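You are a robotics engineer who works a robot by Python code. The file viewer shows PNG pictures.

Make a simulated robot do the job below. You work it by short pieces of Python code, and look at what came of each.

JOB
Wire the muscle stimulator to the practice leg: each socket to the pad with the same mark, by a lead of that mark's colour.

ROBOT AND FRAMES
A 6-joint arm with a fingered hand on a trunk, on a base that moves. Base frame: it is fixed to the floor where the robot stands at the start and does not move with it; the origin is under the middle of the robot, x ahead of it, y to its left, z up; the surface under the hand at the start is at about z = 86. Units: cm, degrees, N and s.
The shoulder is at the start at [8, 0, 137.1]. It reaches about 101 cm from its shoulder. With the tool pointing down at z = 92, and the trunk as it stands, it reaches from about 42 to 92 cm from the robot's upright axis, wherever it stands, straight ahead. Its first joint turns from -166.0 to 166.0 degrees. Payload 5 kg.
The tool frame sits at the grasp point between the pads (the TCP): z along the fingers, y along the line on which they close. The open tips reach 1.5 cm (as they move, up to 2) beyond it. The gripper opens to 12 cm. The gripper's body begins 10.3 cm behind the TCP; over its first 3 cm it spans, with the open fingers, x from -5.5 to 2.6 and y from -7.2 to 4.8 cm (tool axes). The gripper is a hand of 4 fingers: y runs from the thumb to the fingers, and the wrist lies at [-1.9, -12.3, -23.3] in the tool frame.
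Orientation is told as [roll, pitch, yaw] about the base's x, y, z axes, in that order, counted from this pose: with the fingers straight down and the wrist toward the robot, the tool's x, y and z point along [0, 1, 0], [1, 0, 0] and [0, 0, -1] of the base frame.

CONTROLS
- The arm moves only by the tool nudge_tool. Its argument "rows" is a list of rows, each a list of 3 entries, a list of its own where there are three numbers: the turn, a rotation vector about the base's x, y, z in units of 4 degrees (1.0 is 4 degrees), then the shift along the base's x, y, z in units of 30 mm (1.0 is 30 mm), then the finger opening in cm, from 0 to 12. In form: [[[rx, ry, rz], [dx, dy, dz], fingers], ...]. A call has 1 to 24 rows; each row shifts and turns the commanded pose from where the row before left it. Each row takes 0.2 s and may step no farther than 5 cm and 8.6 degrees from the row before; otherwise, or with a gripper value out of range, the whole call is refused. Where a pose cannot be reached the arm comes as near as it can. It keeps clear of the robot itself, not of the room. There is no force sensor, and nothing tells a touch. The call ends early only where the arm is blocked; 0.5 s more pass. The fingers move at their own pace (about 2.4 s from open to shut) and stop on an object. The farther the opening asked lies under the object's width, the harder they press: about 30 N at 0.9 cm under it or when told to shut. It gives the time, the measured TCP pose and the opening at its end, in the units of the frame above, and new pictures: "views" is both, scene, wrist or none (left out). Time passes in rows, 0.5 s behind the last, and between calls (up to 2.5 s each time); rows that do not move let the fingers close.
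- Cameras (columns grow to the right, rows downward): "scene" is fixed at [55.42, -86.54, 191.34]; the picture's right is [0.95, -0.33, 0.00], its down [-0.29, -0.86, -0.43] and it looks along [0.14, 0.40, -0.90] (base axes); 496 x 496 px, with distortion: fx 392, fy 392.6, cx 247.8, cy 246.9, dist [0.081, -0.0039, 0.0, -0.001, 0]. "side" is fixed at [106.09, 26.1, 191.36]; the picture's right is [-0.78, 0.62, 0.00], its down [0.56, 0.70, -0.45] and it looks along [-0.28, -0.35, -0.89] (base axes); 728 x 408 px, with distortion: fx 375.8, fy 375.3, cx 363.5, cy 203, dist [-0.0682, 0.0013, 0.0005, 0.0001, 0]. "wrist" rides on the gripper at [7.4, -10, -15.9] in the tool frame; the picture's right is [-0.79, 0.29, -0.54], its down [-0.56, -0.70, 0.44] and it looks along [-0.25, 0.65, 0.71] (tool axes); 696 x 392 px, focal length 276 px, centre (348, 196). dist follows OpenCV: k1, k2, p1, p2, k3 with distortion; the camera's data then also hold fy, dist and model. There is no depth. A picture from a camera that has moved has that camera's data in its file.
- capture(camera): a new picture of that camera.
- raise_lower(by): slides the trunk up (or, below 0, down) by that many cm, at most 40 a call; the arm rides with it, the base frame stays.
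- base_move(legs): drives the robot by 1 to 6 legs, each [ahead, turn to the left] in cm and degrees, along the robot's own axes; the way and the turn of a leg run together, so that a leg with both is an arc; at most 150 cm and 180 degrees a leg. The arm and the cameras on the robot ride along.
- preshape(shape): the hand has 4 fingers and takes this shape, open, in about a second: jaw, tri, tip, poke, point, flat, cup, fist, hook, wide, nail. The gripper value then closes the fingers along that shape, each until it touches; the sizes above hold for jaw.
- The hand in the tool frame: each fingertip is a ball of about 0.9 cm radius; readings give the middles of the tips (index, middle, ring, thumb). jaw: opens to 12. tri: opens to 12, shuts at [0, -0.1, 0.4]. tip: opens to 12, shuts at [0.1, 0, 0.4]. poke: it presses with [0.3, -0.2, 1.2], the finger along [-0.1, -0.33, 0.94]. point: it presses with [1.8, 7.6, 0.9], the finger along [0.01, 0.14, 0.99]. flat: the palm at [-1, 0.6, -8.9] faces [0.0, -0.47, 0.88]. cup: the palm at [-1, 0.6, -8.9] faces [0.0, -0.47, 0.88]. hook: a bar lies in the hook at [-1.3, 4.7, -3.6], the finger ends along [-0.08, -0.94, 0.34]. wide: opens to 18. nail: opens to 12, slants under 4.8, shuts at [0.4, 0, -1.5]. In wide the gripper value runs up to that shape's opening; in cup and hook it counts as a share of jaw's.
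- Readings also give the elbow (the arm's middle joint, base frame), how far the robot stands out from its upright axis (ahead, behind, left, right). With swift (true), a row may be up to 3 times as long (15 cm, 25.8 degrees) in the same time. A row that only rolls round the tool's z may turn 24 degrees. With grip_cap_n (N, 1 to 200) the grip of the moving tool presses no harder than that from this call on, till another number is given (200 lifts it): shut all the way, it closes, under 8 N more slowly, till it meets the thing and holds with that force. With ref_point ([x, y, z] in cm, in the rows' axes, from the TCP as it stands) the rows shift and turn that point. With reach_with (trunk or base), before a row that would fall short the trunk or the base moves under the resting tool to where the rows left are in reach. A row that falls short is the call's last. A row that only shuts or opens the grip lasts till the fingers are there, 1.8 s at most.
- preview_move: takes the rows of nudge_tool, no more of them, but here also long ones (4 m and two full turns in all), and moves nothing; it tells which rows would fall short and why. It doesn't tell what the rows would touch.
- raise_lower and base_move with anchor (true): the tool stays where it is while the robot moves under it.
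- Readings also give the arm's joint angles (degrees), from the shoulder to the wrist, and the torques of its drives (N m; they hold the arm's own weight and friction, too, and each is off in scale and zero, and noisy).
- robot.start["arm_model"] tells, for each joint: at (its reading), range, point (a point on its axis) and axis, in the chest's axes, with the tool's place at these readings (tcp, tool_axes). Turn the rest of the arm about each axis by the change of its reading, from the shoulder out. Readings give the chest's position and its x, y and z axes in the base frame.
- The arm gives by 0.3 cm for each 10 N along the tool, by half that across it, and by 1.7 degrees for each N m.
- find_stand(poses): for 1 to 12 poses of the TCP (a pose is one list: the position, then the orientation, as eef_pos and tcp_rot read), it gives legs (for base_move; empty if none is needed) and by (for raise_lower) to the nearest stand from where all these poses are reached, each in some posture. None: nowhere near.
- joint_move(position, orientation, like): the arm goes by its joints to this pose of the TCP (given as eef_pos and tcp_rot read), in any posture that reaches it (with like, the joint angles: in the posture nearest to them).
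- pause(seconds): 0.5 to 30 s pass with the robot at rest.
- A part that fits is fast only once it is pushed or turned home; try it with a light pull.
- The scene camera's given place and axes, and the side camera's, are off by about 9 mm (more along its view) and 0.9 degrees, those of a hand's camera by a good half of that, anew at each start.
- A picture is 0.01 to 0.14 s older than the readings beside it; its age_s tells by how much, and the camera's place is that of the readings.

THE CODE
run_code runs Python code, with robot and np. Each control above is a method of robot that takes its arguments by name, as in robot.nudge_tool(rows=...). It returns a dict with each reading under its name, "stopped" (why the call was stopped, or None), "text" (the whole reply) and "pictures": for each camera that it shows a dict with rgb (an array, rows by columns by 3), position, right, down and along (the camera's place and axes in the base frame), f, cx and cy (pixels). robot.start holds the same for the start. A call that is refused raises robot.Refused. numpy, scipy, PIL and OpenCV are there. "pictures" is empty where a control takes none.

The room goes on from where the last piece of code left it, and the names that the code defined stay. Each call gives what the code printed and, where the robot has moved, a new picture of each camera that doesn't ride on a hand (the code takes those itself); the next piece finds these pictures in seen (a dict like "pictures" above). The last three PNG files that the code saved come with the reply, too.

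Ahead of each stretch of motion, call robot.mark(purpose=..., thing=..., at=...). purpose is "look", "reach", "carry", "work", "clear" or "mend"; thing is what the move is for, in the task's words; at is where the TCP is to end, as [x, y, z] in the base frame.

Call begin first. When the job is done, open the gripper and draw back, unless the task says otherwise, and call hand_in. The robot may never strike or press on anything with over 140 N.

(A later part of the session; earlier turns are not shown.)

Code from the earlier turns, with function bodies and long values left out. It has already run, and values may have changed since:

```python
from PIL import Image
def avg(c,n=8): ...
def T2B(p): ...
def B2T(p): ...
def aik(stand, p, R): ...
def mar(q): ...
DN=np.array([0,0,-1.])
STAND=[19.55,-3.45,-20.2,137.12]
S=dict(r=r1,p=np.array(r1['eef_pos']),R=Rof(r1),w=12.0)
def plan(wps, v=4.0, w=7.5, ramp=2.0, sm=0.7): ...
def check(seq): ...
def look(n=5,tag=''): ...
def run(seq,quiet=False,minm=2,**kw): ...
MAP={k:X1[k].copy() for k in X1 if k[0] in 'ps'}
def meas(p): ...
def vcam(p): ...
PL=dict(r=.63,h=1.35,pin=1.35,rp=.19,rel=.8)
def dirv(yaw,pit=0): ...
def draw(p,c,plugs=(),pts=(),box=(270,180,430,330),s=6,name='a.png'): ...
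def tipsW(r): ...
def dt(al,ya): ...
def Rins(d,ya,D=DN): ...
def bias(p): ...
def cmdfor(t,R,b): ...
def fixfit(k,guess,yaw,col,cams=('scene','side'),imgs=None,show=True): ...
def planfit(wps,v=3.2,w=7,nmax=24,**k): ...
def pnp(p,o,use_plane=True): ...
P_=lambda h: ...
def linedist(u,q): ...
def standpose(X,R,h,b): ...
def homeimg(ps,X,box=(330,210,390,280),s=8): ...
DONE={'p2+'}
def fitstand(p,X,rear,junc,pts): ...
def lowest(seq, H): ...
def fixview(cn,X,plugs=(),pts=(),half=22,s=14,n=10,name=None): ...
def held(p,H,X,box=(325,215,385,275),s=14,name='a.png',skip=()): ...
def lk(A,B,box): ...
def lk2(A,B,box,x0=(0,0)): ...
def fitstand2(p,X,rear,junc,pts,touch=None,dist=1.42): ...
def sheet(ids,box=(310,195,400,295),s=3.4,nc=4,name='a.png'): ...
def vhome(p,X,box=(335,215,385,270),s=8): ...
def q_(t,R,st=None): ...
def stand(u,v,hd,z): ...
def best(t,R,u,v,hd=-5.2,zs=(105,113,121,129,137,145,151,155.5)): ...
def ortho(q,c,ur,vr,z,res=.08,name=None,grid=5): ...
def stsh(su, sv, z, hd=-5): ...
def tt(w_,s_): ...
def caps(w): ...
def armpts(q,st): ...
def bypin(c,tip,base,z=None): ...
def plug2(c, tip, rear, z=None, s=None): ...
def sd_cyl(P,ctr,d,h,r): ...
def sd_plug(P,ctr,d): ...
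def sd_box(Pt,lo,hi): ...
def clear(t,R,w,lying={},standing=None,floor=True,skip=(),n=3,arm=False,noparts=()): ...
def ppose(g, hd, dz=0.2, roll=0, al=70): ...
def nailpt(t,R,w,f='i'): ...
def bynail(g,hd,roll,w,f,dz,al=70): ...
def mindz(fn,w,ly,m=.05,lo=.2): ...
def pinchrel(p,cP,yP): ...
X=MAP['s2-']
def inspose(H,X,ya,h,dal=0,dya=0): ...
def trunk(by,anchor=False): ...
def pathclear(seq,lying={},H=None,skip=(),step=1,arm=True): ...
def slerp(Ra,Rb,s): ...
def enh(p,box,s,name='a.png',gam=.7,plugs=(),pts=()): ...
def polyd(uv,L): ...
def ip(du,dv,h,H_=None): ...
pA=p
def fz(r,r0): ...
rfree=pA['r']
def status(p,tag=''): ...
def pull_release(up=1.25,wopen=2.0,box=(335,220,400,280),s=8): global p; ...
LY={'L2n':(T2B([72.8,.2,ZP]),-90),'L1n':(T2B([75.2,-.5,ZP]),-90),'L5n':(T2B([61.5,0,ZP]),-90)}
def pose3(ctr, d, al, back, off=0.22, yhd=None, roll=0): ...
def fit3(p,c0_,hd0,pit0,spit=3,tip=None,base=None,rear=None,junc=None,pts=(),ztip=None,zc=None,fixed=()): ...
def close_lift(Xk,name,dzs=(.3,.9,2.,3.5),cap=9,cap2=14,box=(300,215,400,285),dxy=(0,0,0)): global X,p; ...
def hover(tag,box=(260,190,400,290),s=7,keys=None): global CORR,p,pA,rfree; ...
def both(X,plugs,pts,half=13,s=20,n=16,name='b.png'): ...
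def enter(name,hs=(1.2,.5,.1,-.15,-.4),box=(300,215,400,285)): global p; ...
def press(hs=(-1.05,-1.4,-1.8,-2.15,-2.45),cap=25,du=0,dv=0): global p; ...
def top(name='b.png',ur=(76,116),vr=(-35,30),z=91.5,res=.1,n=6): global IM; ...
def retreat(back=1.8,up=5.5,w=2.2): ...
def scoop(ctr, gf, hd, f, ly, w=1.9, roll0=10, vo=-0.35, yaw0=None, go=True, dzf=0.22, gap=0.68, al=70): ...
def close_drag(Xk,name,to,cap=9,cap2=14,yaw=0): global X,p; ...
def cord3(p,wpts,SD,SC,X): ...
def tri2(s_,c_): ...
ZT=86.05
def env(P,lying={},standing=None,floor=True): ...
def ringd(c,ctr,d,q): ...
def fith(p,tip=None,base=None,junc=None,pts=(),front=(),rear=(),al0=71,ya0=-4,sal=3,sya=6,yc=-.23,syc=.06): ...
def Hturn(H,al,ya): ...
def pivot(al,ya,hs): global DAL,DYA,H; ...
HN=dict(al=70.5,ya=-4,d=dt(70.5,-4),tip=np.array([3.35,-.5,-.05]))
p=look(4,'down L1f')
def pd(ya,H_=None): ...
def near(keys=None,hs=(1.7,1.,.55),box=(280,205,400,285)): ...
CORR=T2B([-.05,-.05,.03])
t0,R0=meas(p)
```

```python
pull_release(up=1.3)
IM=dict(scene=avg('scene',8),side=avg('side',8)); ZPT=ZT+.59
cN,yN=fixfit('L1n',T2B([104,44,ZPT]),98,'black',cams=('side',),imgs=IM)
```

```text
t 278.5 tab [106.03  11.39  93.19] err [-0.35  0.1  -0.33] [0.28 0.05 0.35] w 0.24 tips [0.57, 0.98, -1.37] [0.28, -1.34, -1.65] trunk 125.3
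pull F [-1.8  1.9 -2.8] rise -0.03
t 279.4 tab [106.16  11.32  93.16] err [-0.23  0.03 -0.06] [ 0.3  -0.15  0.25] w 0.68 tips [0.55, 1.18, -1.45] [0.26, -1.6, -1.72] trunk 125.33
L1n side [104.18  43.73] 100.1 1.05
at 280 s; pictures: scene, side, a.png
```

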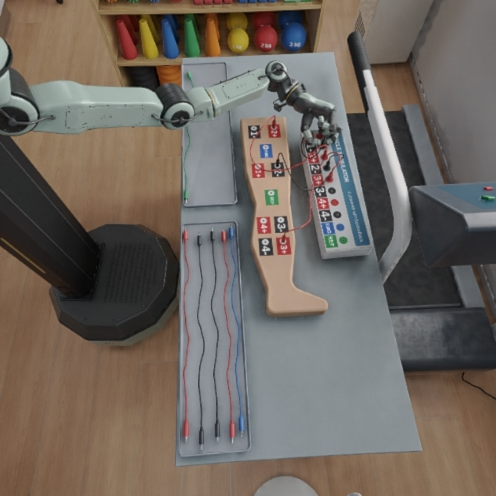

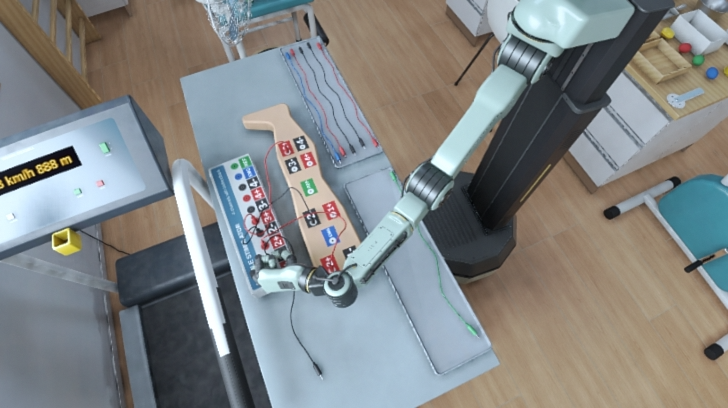

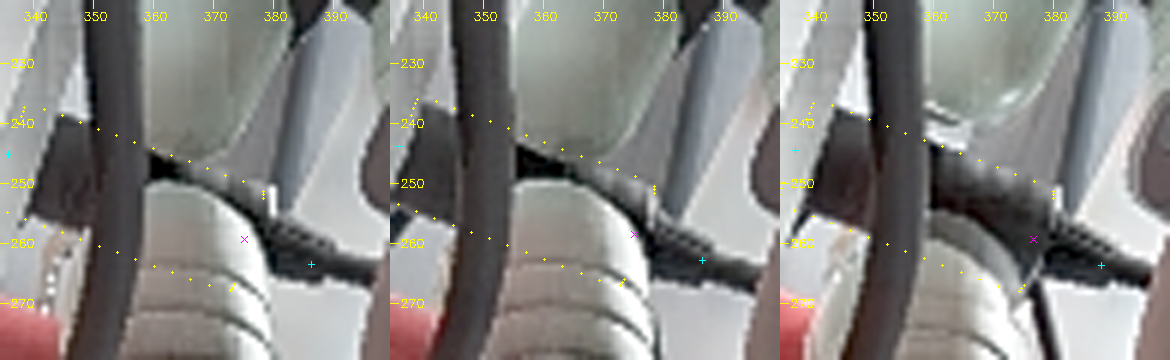

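```python
DONE.add('s1-')
def verify(pV,box=(200,150,380,320),s=4,name='b.png'):
    t0,R0=meas(pV); pV['pose']=(t0+CORR,R0); draw(pV,vcam(pV),[(MAP[k]+[0,0,1.37],DN) for k in DONE if (MAP[k]-vcam(pV)['t'])@vcam(pV)['R'][:,2]>3],[],box,s,name)
r=run(plan(retreat(),v=3,ramp=1)); pV=look(2,'above s1-'); verify(pV)
th,Rh=ppose(cN-.6*dirv(yN),97,4.5); robot.mark(purpose='reach',thing='black lead, second plug',at=[float(x) for x in th-[0,0,5]])
seq=planfit([(T2B([103,24,103]),slerp(S['R'],Rh,.4),2.2),(th+T2B([-.5,-2,4]),slerp(S['R'],Rh,.95),2.1),(th,Rh,2.,.6)],v=3.5,w=7.5,ramp=2); print(check(seq),pathclear(seq,LY))
r=run(seq); p=look(6,'hov L1n'); enh(p,(280,210,400,320),7,gam=.8,plugs=[(cN,dirv(yN))]);
```

```text
t 281.2 tab [106.08  13.03  98.56] err [-0.15 -0.06 -0.16] [ 0.3  -0.15  0.25] w 2.2 tips [0.43, 2.12, -1.49] [0.34, -2.09, -1.61] trunk 125.33
(16, 'margin', np.float64(27.8), 'min|q6|', 56, 'maxstep', 7) ((3.98, 's1-', 'th1'), 0)
t 284.7 tab [104.08  43.31  90.03] err [-0.26 -0.03 -0.14] [-0.  -0.  -0.3] w 2.09 tips [0.4, 1.97, -1.43] [0.31, -1.99, -1.61] trunk 125.33
at 285 s; pictures: scene, side, b.png, a.png
```

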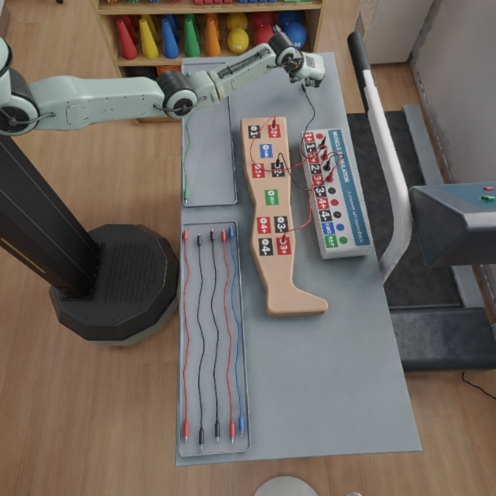

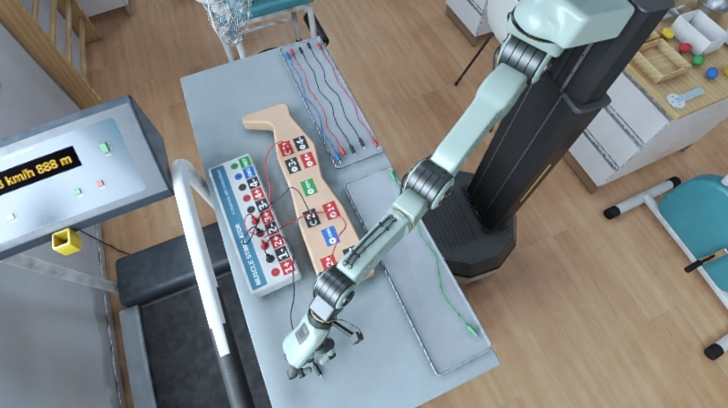

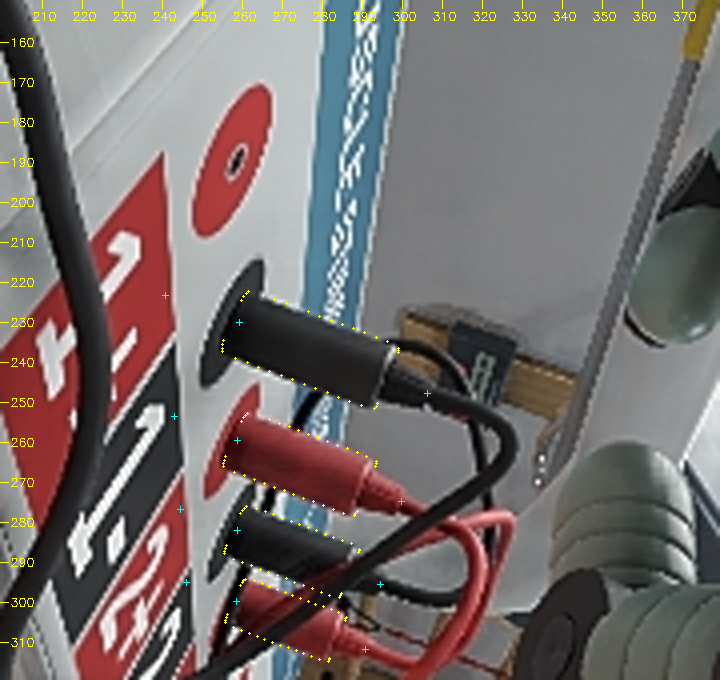

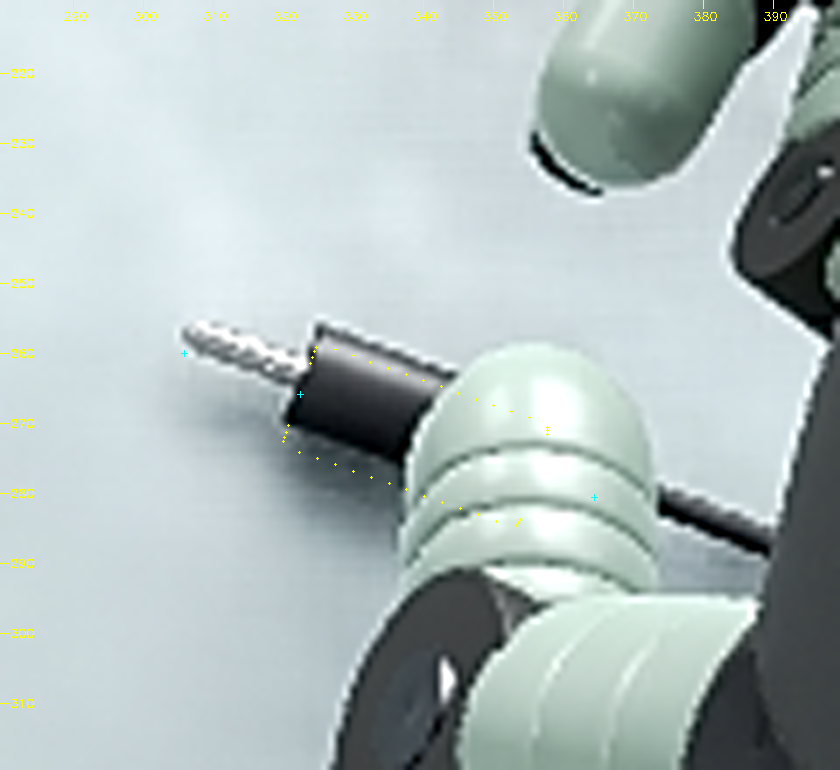

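```python
pH=p; c1,y1=bypin(vcam(p),(305.3,257),(322.3,262.8),86.8); b=bias(p)
t,R=ppose(c1-.6*dirv(y1),y1,-.1); tc,Rc=cmdfor(t,R,(b[0]*[1,1,.5],b[1]))
r=run(plan([(tc+[0,0,1.2],Rc,2.),(tc,Rc,2.,.45)],v=2,ramp=1.2)); print(tipsW(r))
p=look(4,'down L1n'); enh(p,(300,205,400,285),8,gam=.8,plugs=[(c1,dirv(y1))]);
```

```text
bypin [104.33  43.86  86.8 ] 100.6 pin len 1.41
Traceback (most recent call last):
  File "code175", line 4, in <module>
    r=run(plan([(tc+[0,0,1.2],Rc,2.),(tc,Rc,2.,.45)],v=2,ramp=1.2)); print(tipsW(r))
  File "code12", line 7, in run
    if ck[0]=='UNREACHABLE' or ck[2]<minm: raise RuntimeError(str(ck))
                                           ^^^^^^^^^^^^^^^^^^^^^^^^^^^
RuntimeError: ('UNREACHABLE', [2, 3, 4])
at 285 s; pictures: none, as the robot has not moved
```

```python
t,R=ppose(c1-.6*dirv(y1),90,-.1); tc,Rc=cmdfor(t,R,(b[0]*[1,1,.5],b[1])); print(aik(STAND,tc,Rc))
r=run(plan([(tc+[0,0,1.2],Rc,2.1),(tc,Rc,2.1,.45)],v=2,ramp=1.2)); print(tipsW(r))
p=look(4,'down L1n'); enh(p,(300,205,400,285),8,gam=.8,plugs=[(c1,dirv(y1))]);
```

```text
[-31.84  66.07  21.16  -1.78 -45.89  33.96]
t 286.1 tab [104.55  43.48  85.6 ] err [-0.28  0.07 -0.03] [0.15 0.27 0.08] w 2.09 tips [0.4, 1.97, -1.43] [0.31, -1.99, -1.61] trunk 125.33
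[[106.53  43.37  87.07]
 [102.57  43.21  87.23]]
at 286 s; pictures: scene, side, a.png
```

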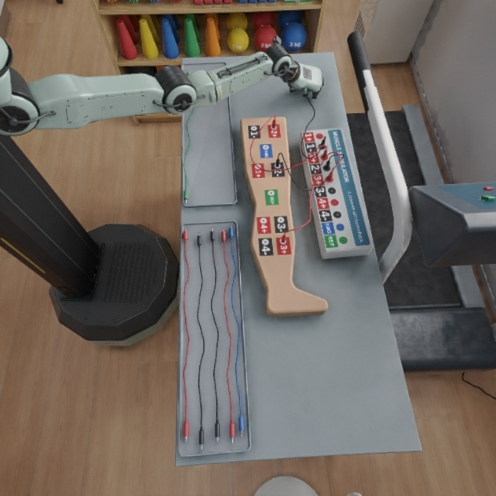

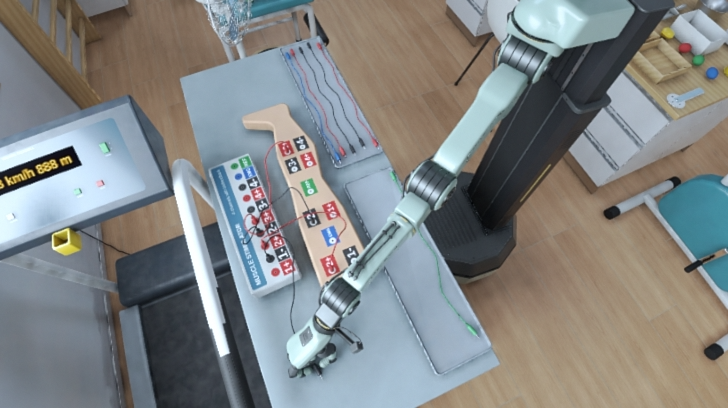

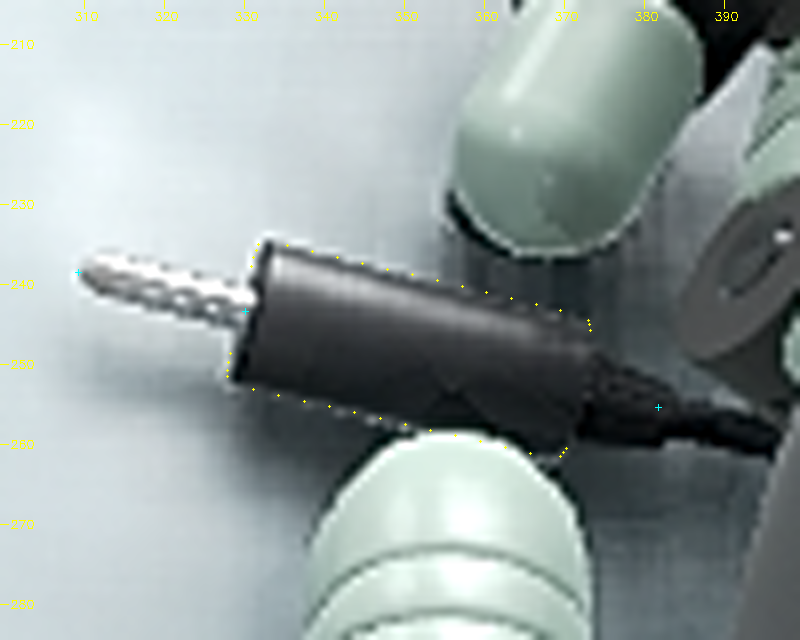

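```python
ZT=86.18
r=run([(S['p']+[0,0,-.18],S['R'],2.1)],quiet=True)
close_lift('p1-','black lead plug to pad 1-',dzs=(.3,.9,2.,4),dxy=(-1,0,0))
z0=STAND[3]
for z in(125.3,131,137):
  STAND[3]=z
  for ya in(30,45,60,75,90):
    t,R=inspose(HN,X,ya,-1.9,2,1); q=aik(STAND,t,R); print(z,ya,None if q is None else q.round(),round(mar(q)),clear(t,R,.5,LY,arm=True,n=3))
STAND[3]=z0
```

```text
t 288.3 tab [104.7   43.43  85.43] err [-0.13  0.02 -0.02] [0.15 0.27 0.08] w 0.56 tips [0.47, 1.02, -1.44] [0.27, -1.58, -1.68] trunk 125.33
[86.94 87.11]
t 289.6 tab [103.65  43.26  89.33] err [-0.18 -0.15 -0.12] [ 0.15 -0.13 -0.12] w 0.41 tips [0.65, 0.9, -1.49] [0.25, -1.47, -1.69] trunk 125.33
125.3 30 [-47.  19. 101. -62. -75. -22.] 40 [(0.48, 'leg', 'idx1'), (2.49, 'table', 'cam'), (3.21, 'p2+', 'idx1')]
125.3 45 [-43.  12. 111. -47. -64. -35.] 36 [(0.48, 'leg', 'idx1'), (2.49, 'table', 'cam'), (2.94, 'rimL', 'cam')]
125.3 60 [-36.   8. 118. -25. -54. -53.] 29 [(0.48, 'leg', 'idx1'), (2.49, 'table', 'cam'), (2.65, 'rimL', 'cam')]
125.3 75 [-27.   5. 121.   3. -51. -77.] 26 [(0.48, 'leg', 'idx1'), (2.49, 'table', 'cam'), (3.19, 'rimL', 'cam')]
125.3 90 [ -18.    6.  119.   31.  -57. -100.] 28 [(0.48, 'leg', 'idx1'), (2.49, 'table', 'cam'), (5.0, 'rimL', 'cam')]
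131 30 [-47.  16.  95. -64. -71. -14.] 44 [(0.48, 'leg', 'idx1'), (2.49, 'table', 'cam'), (3.21, 'p2+', 'idx1')]
131 45 [-43.   9. 105. -51. -58. -27.] 42 [(0.48, 'leg', 'idx1'), (2.49, 'table', 'cam'), (2.94, 'rimL', 'cam')]
131 60 [-36.   4. 112. -29. -46. -47.] 35 [(0.48, 'leg', 'idx1'), (2.49, 'table', 'cam'), (2.65, 'rimL', 'cam')]
131 75 [-27.   2. 114.   4. -41. -78.] 33 [(0.48, 'leg', 'idx1'), (2.49, 'table', 'cam'), (3.19, 'rimL', 'cam')]
131 90 [ -18.    3.  113.   35.  -49. -107.] 34 [(0.48, 'leg', 'idx1'), (2.49, 'table', 'cam'), (5.0, 'rimL', 'cam')]
137 30 [-47.  15.  87. -68. -67.  -5.] 48 [(0.48, 'leg', 'idx1'), (2.49, 'table', 'cam'), (3.21, 'p2+', 'idx1')]
137 45 [-43.   7.  97. -57. -52. -17.] 50 [(0.48, 'leg', 'idx1'), (2.49, 'table', 'cam'), (2.94, 'rimL', 'cam')]
137 60 [-36.   2. 104. -35. -37. -39.] 43 [(0.48, 'leg', 'idx1'), (2.49, 'table', 'cam'), (2.65, 'rimL', 'cam')]
137 75 [-27.  -0. 106.   5. -31. -79.] 41 [(0.48, 'leg', 'idx1'), (2.49, 'table', 'cam'), (3.19, 'rimL', 'cam')]
137 90 [ -18.    1.  105.   42.  -41. -116.] 42 [(0.48, 'leg', 'idx1'), (2.49, 'table', 'cam'), (5.0, 'rimL', 'cam')]
at 290 s; pictures: scene, side, a.png
```

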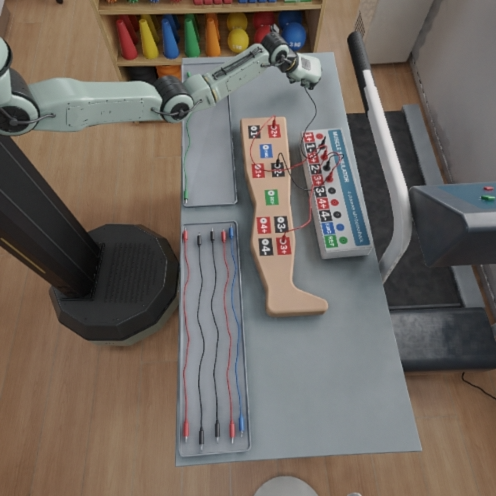

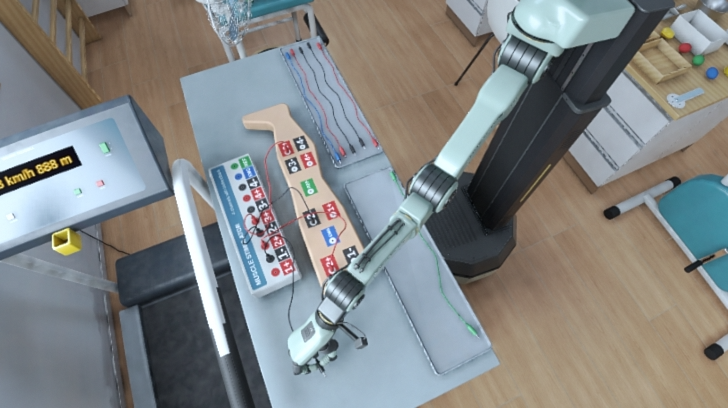

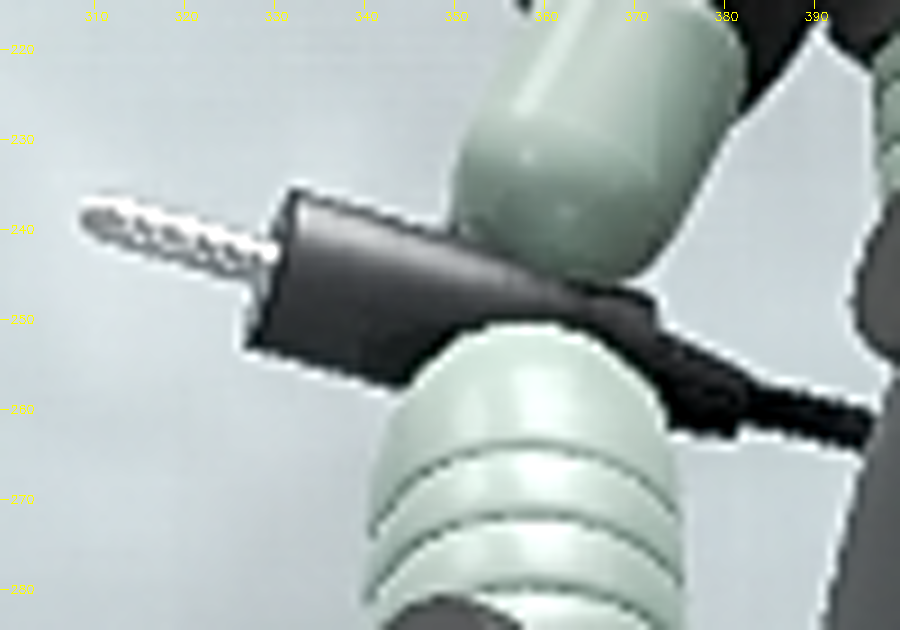

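```python
H=fith(p,tip=(308.3,238.2),base=(329.5,244.4),junc=(381.8,259.8),pts=[(334,235.7),(346,239.2),(329,253.3),(342,257.2),(370,246.8)],al0=70,ya0=-5,sal=2)
YA=45; DAL=1; DYA=1; t,R=inspose(H,X,YA,2.4,DAL,DYA); R0=S['R']
seq=planfit([(T2B([97,40,99]),slerp(R0,R,.35),0.),(T2B([87,29,103]),slerp(R0,R,.85),0.),(t+[0,0,2.5],R,0.),(t,R,0.,.6)],v=3,w=7,ramp=2); print(check(seq),pathclear(seq,LY))
r=run(seq)
hover('hov p1-',box=(255,200,400,290),s=7)
top(ur=(76,116),vr=(-5,42),z=91.3,res=.1,n=4)
```

```text
in hand [ 0.82 -0.32 -0.91 69.45 -6.1 ] sd [0.05 0.06 0.1  2.01 1.31] tip [ 3.38 -0.61  0.05] worst 1.7 back 0.62 off 0.43
(18, 'margin', np.float64(29.4), 'min|q6|', 61, 'maxstep', 7) ((4.52, 'table', 'idx1'), 0)
t 293.7 tab [85.46 21.58 96.65] err [-0.23  0.08 -0.06] [ 0.1  -0.17  0.1 ] w 0.28 tips [0.6, 0.9, -1.36] [0.31, -1.4, -1.58] trunk 125.33
   p1- [273.12 225.93] [-0.42  0.15] r 0.94 n 48 rms 0.013 con 159
   p2+ [292.   212.36] [-0.73  0.17] r 0.94 n 40 rms 0.033 con 73
   p2- [243.45 372.69] [-0.8  0.7] r 0.94 n 39 rms 0.038 con 74
   pEMG [255.37 314.02] [-0.58  0.4 ] r 0.93 n 48 rms 0.016 con 120
pnp ['p1-', 'pEMG'] [-0.01 -0.04  0.09] res 0.3
tip-hole [-0.22 -0.    2.46] bias [-0.23 -0.01  0.06]
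at 294 s; pictures: scene, side, a.png, b.png
```

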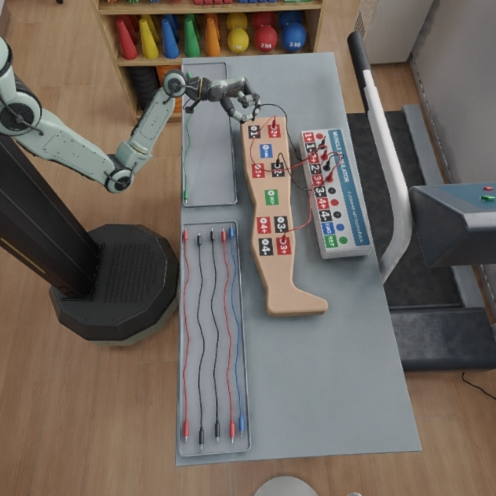

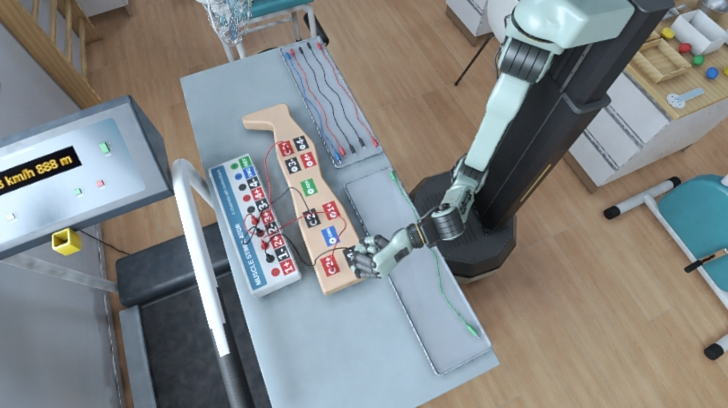

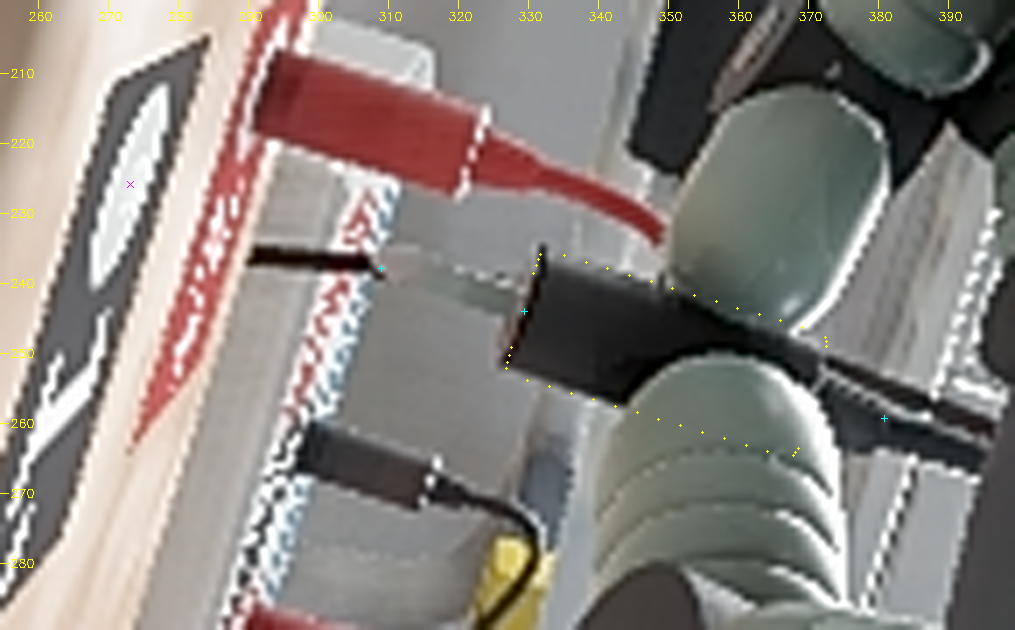

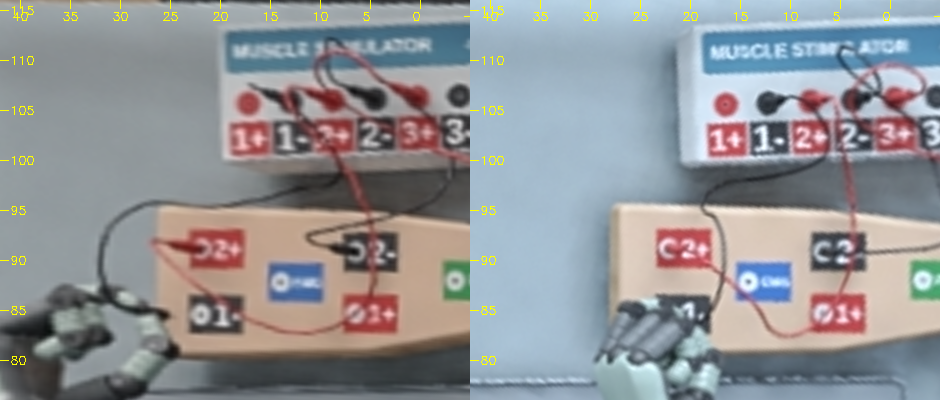

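```python
import inspect
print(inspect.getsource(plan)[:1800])
print(H, YA,DAL,DYA, STAND, S['w'])
t0,R0=p['pose']
enh(p,(295,215,400,285),10,gam=.6,plugs=[(t0+R0@H['c'],R0@H['d'])],pts=[X])
enh(p,(295,215,400,285),10,name='b.png',gam=.6)
Image.fromarray(p['rgb']).save('c.png')
```

```text
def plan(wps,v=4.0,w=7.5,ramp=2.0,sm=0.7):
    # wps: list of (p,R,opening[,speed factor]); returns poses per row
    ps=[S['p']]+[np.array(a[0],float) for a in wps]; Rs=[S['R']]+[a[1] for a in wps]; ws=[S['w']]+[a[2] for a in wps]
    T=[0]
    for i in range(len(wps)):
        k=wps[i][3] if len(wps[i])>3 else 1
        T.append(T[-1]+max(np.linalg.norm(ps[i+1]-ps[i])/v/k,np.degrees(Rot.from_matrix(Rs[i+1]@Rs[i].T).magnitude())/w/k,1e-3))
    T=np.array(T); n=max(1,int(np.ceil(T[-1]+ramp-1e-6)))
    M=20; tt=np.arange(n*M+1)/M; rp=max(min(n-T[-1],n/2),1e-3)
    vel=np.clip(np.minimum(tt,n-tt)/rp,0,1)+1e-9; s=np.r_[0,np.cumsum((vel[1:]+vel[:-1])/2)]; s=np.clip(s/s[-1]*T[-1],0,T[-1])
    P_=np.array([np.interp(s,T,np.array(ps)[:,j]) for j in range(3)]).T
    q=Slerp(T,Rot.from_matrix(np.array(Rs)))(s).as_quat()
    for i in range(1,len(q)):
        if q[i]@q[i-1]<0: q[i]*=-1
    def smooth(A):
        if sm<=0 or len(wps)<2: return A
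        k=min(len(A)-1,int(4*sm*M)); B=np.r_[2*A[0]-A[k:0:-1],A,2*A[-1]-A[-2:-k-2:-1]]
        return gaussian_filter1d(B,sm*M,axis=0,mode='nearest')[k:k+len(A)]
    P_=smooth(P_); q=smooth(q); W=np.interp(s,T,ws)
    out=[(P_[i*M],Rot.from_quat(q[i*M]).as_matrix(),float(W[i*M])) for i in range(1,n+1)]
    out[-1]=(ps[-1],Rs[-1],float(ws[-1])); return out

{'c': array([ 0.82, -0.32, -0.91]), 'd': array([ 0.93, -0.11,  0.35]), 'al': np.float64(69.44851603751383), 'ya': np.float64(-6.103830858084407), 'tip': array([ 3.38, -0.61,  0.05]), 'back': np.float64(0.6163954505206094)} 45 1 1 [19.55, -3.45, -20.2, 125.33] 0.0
at 294 s; pictures: a.png, b.png, c.png
```

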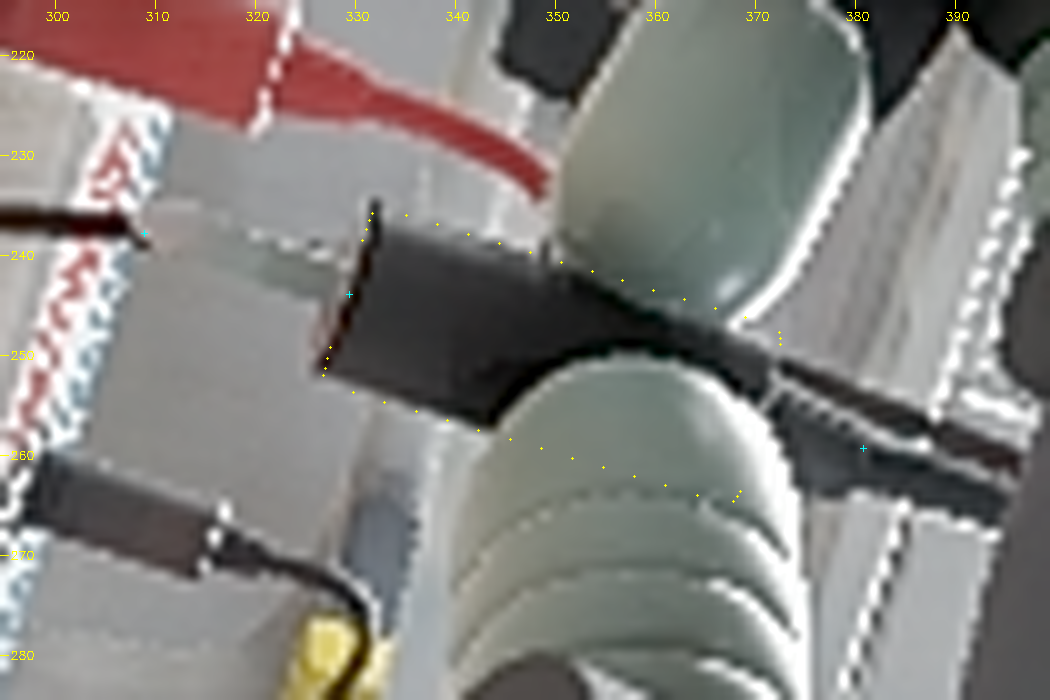

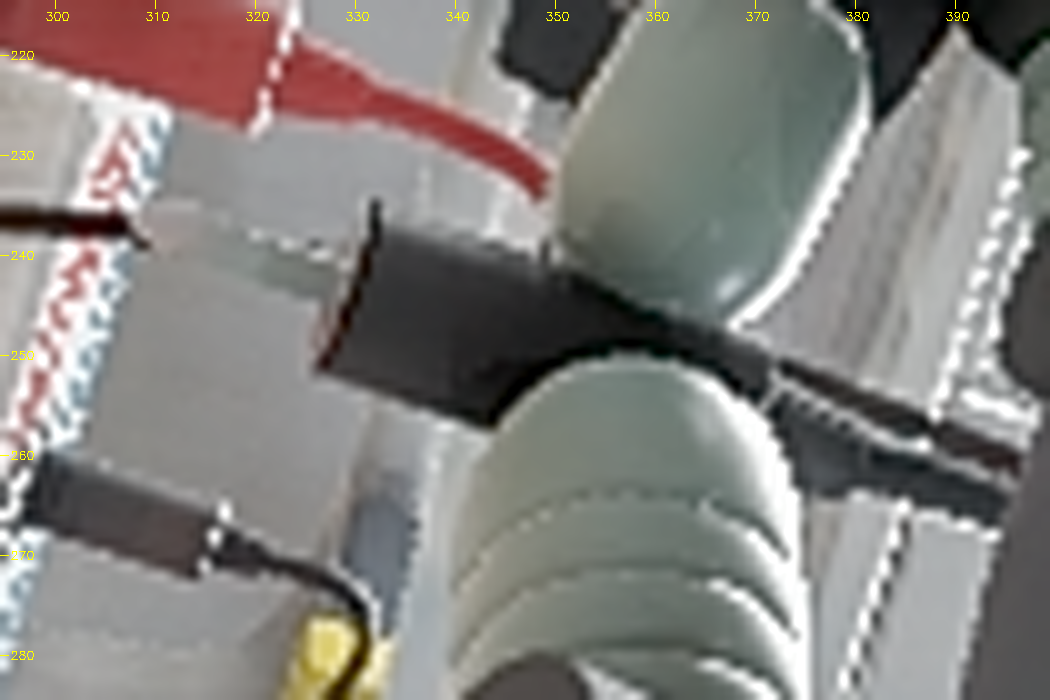

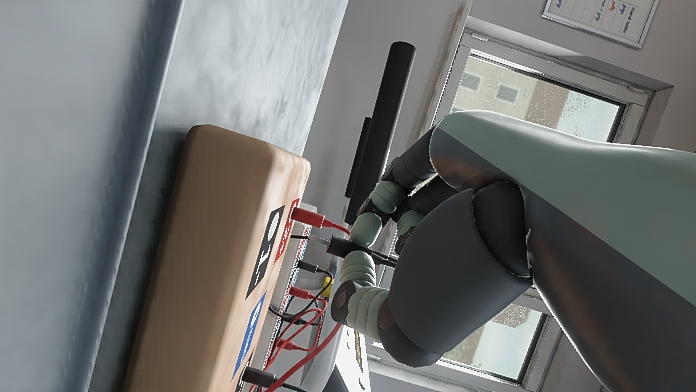

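```python
b=bias(p); enter('black lead plug into pad 1-',hs=(1.7,.9,.3,-.05,-.4,-.7))
```

```text
(6, 'margin', np.float64(32.7), 'min|q6|', 63, 'maxstep', 1) [(0.59, 'leg', 'th1'), (2.19, 'table', 'cam'), (2.65, 'rimL', 'cam')]
t 295.4 tab [85.65 21.45 93.82] err [-0.27 -0.06  0.27] [ 0.27 -0.38  0.06] w 0.28 tips [0.5, 1.04, -1.43] [0.17, -1.46, -1.65] trunk 125.21
 tip-hole [-0.1  -0.08 -0.41] F [ 0.3 -0.9  3.4] w 0.28 slip [6.75 1.55]
rear [-0.06  2.8 ]
at 295 s; pictures: scene, side, a.png
```

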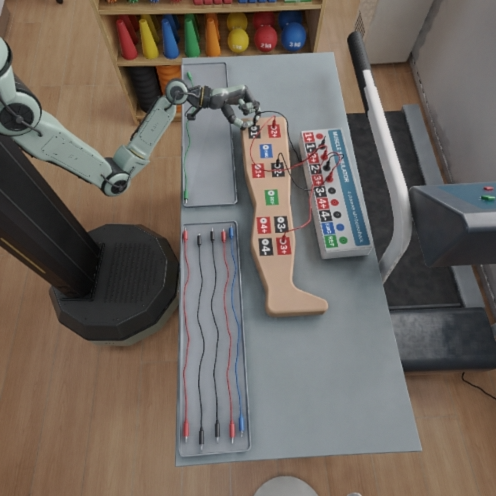

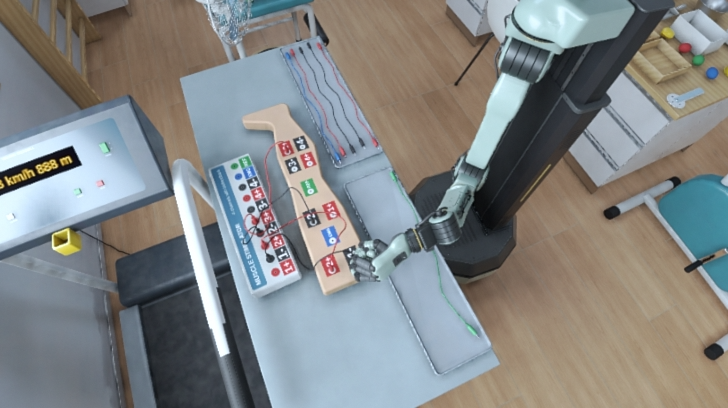

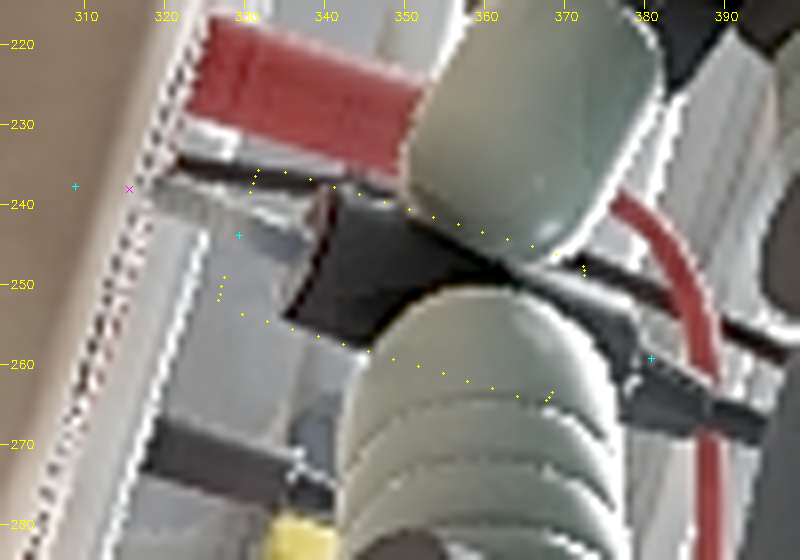

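```python
print(rfree['fingertips'],p['r']['fingertips'],rfree['width'])
pE=look(8,'entered8'); t0,R0=meas(pE); pE['pose']=(t0+CORR,R0)
enh(pE,(295,215,400,285),10,gam=.7,pts=[X])
t0,R0=pE['pose']
both(X,[(t0+R0@H['c'],R0@H['d'])],[X],half=13,s=20)
t1,R1_=pA['pose']
enh(pA,(240,190,345,290),9,name='c.png',gam=.8,plugs=[(t1+R1_@H['c'],R1_@H['d'])],pts=[X,X+T2B([.5,0,0]),X+T2B([0,.5,0])])
c=vcam(pE); print('cam',B2T(c['t']),'X',B2T(X),'cam hover',B2T(vcam(pA)['t']),pA.get('obs'),CORR)
```

```text
[[0.6, 0.9, -1.36], [-1.05, -0.25, -6.92], [-3.38, -0.44, -7.83], [0.31, -1.4, -1.58]] [[0.5, 1.04, -1.43], [-1.05, -0.25, -6.92], [-3.38, -0.44, -7.83], [0.17, -1.46, -1.65]] 0.28
cam [66.95 26.71 91.66] X [84.61 22.11 91.11] cam hover [66.82 26.76 94.56] {'p1-': array([273.12, 225.93]), 'pEMG': array([255.37, 314.02])} [-0.02 -0.03  0.09]
at 295 s; pictures: a.png, b.png, c.png
```

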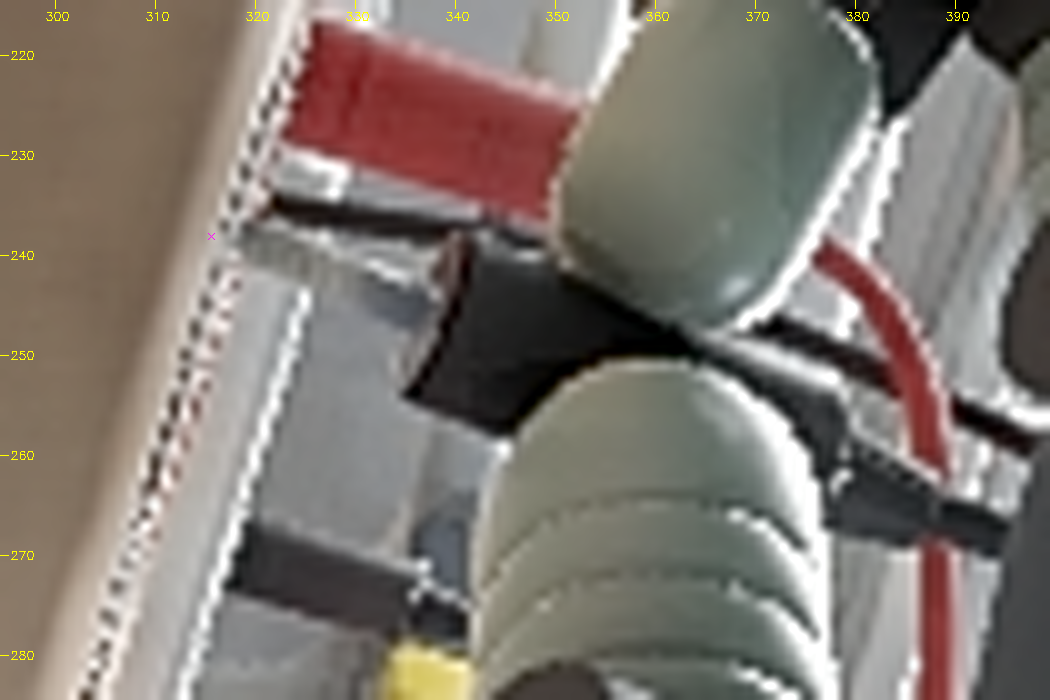

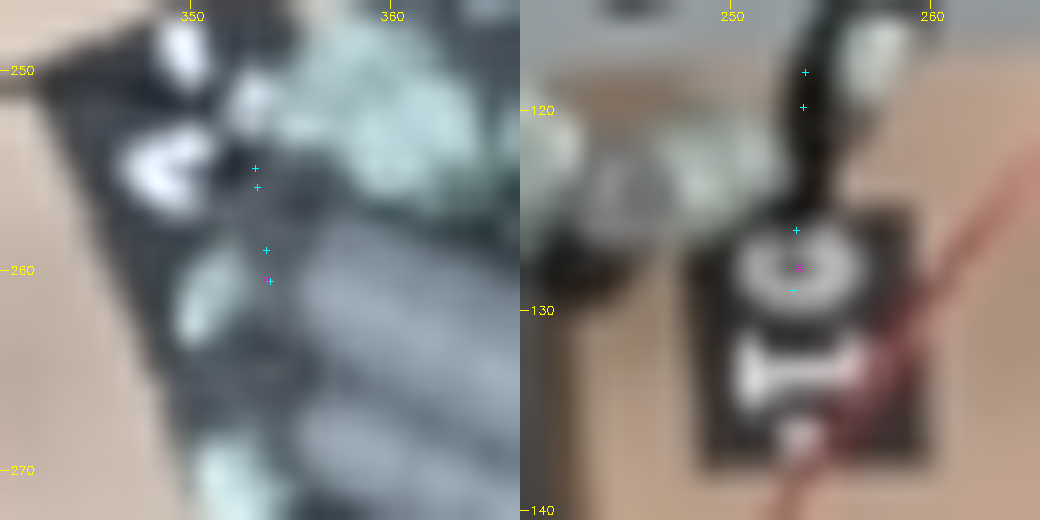

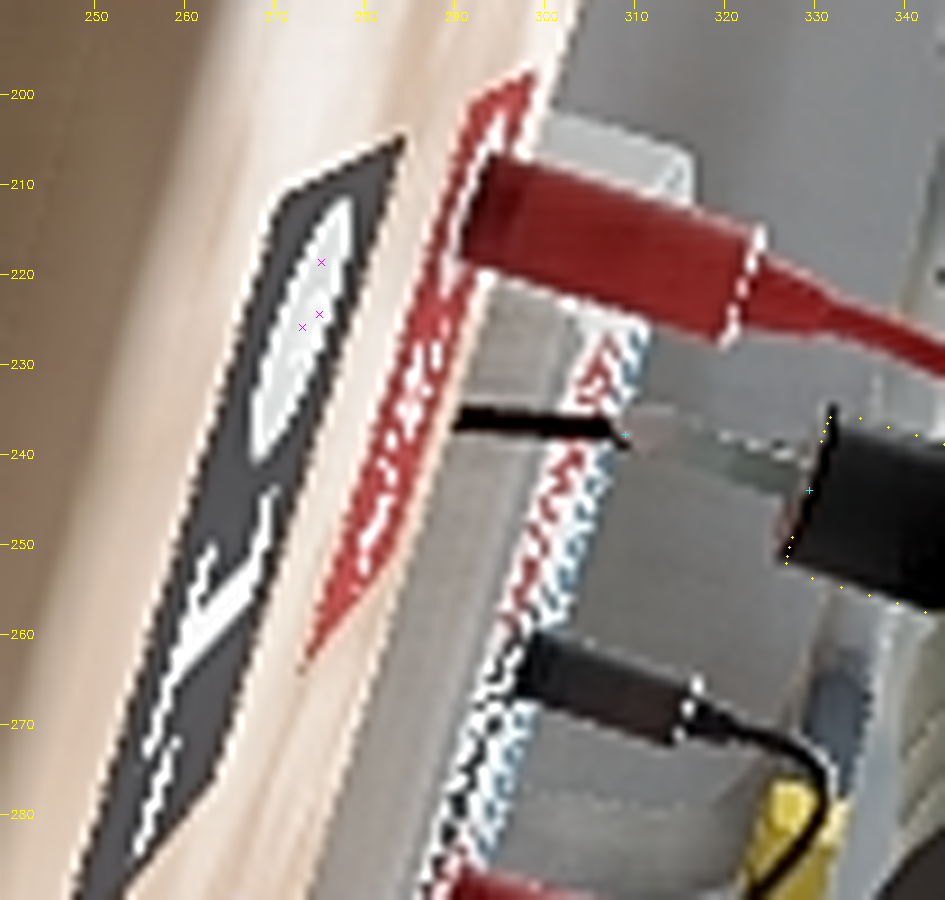

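```python
pE=look(20,'entered20'); t0,R0=meas(pE); pE['pose']=(t0+CORR,R0)
enh(pE,(308,226,358,262),21,gam=.6,pts=[X])
enh(pE,(352,238,402,276),21,name='b.png',gam=.6)
enh(pA,(300,226,350,262),21,name='c.png',gam=.6)
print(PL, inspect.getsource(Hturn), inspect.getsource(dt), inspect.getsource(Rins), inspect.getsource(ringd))
```

```text
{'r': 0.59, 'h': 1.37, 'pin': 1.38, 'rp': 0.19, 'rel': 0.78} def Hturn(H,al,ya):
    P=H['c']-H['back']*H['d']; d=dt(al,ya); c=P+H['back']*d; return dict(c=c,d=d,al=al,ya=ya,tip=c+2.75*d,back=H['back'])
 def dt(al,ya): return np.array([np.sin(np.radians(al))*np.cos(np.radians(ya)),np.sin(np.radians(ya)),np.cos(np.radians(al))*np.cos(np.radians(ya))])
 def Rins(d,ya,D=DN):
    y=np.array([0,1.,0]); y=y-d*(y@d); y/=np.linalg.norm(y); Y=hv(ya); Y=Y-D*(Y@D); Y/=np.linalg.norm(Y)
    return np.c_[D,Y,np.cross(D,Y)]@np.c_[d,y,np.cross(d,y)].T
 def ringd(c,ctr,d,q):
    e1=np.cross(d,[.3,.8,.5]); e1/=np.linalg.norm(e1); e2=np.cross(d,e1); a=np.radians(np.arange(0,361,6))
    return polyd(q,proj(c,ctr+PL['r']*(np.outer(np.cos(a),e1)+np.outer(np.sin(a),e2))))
at 295 s; pictures: a.png, b.png, c.png
```

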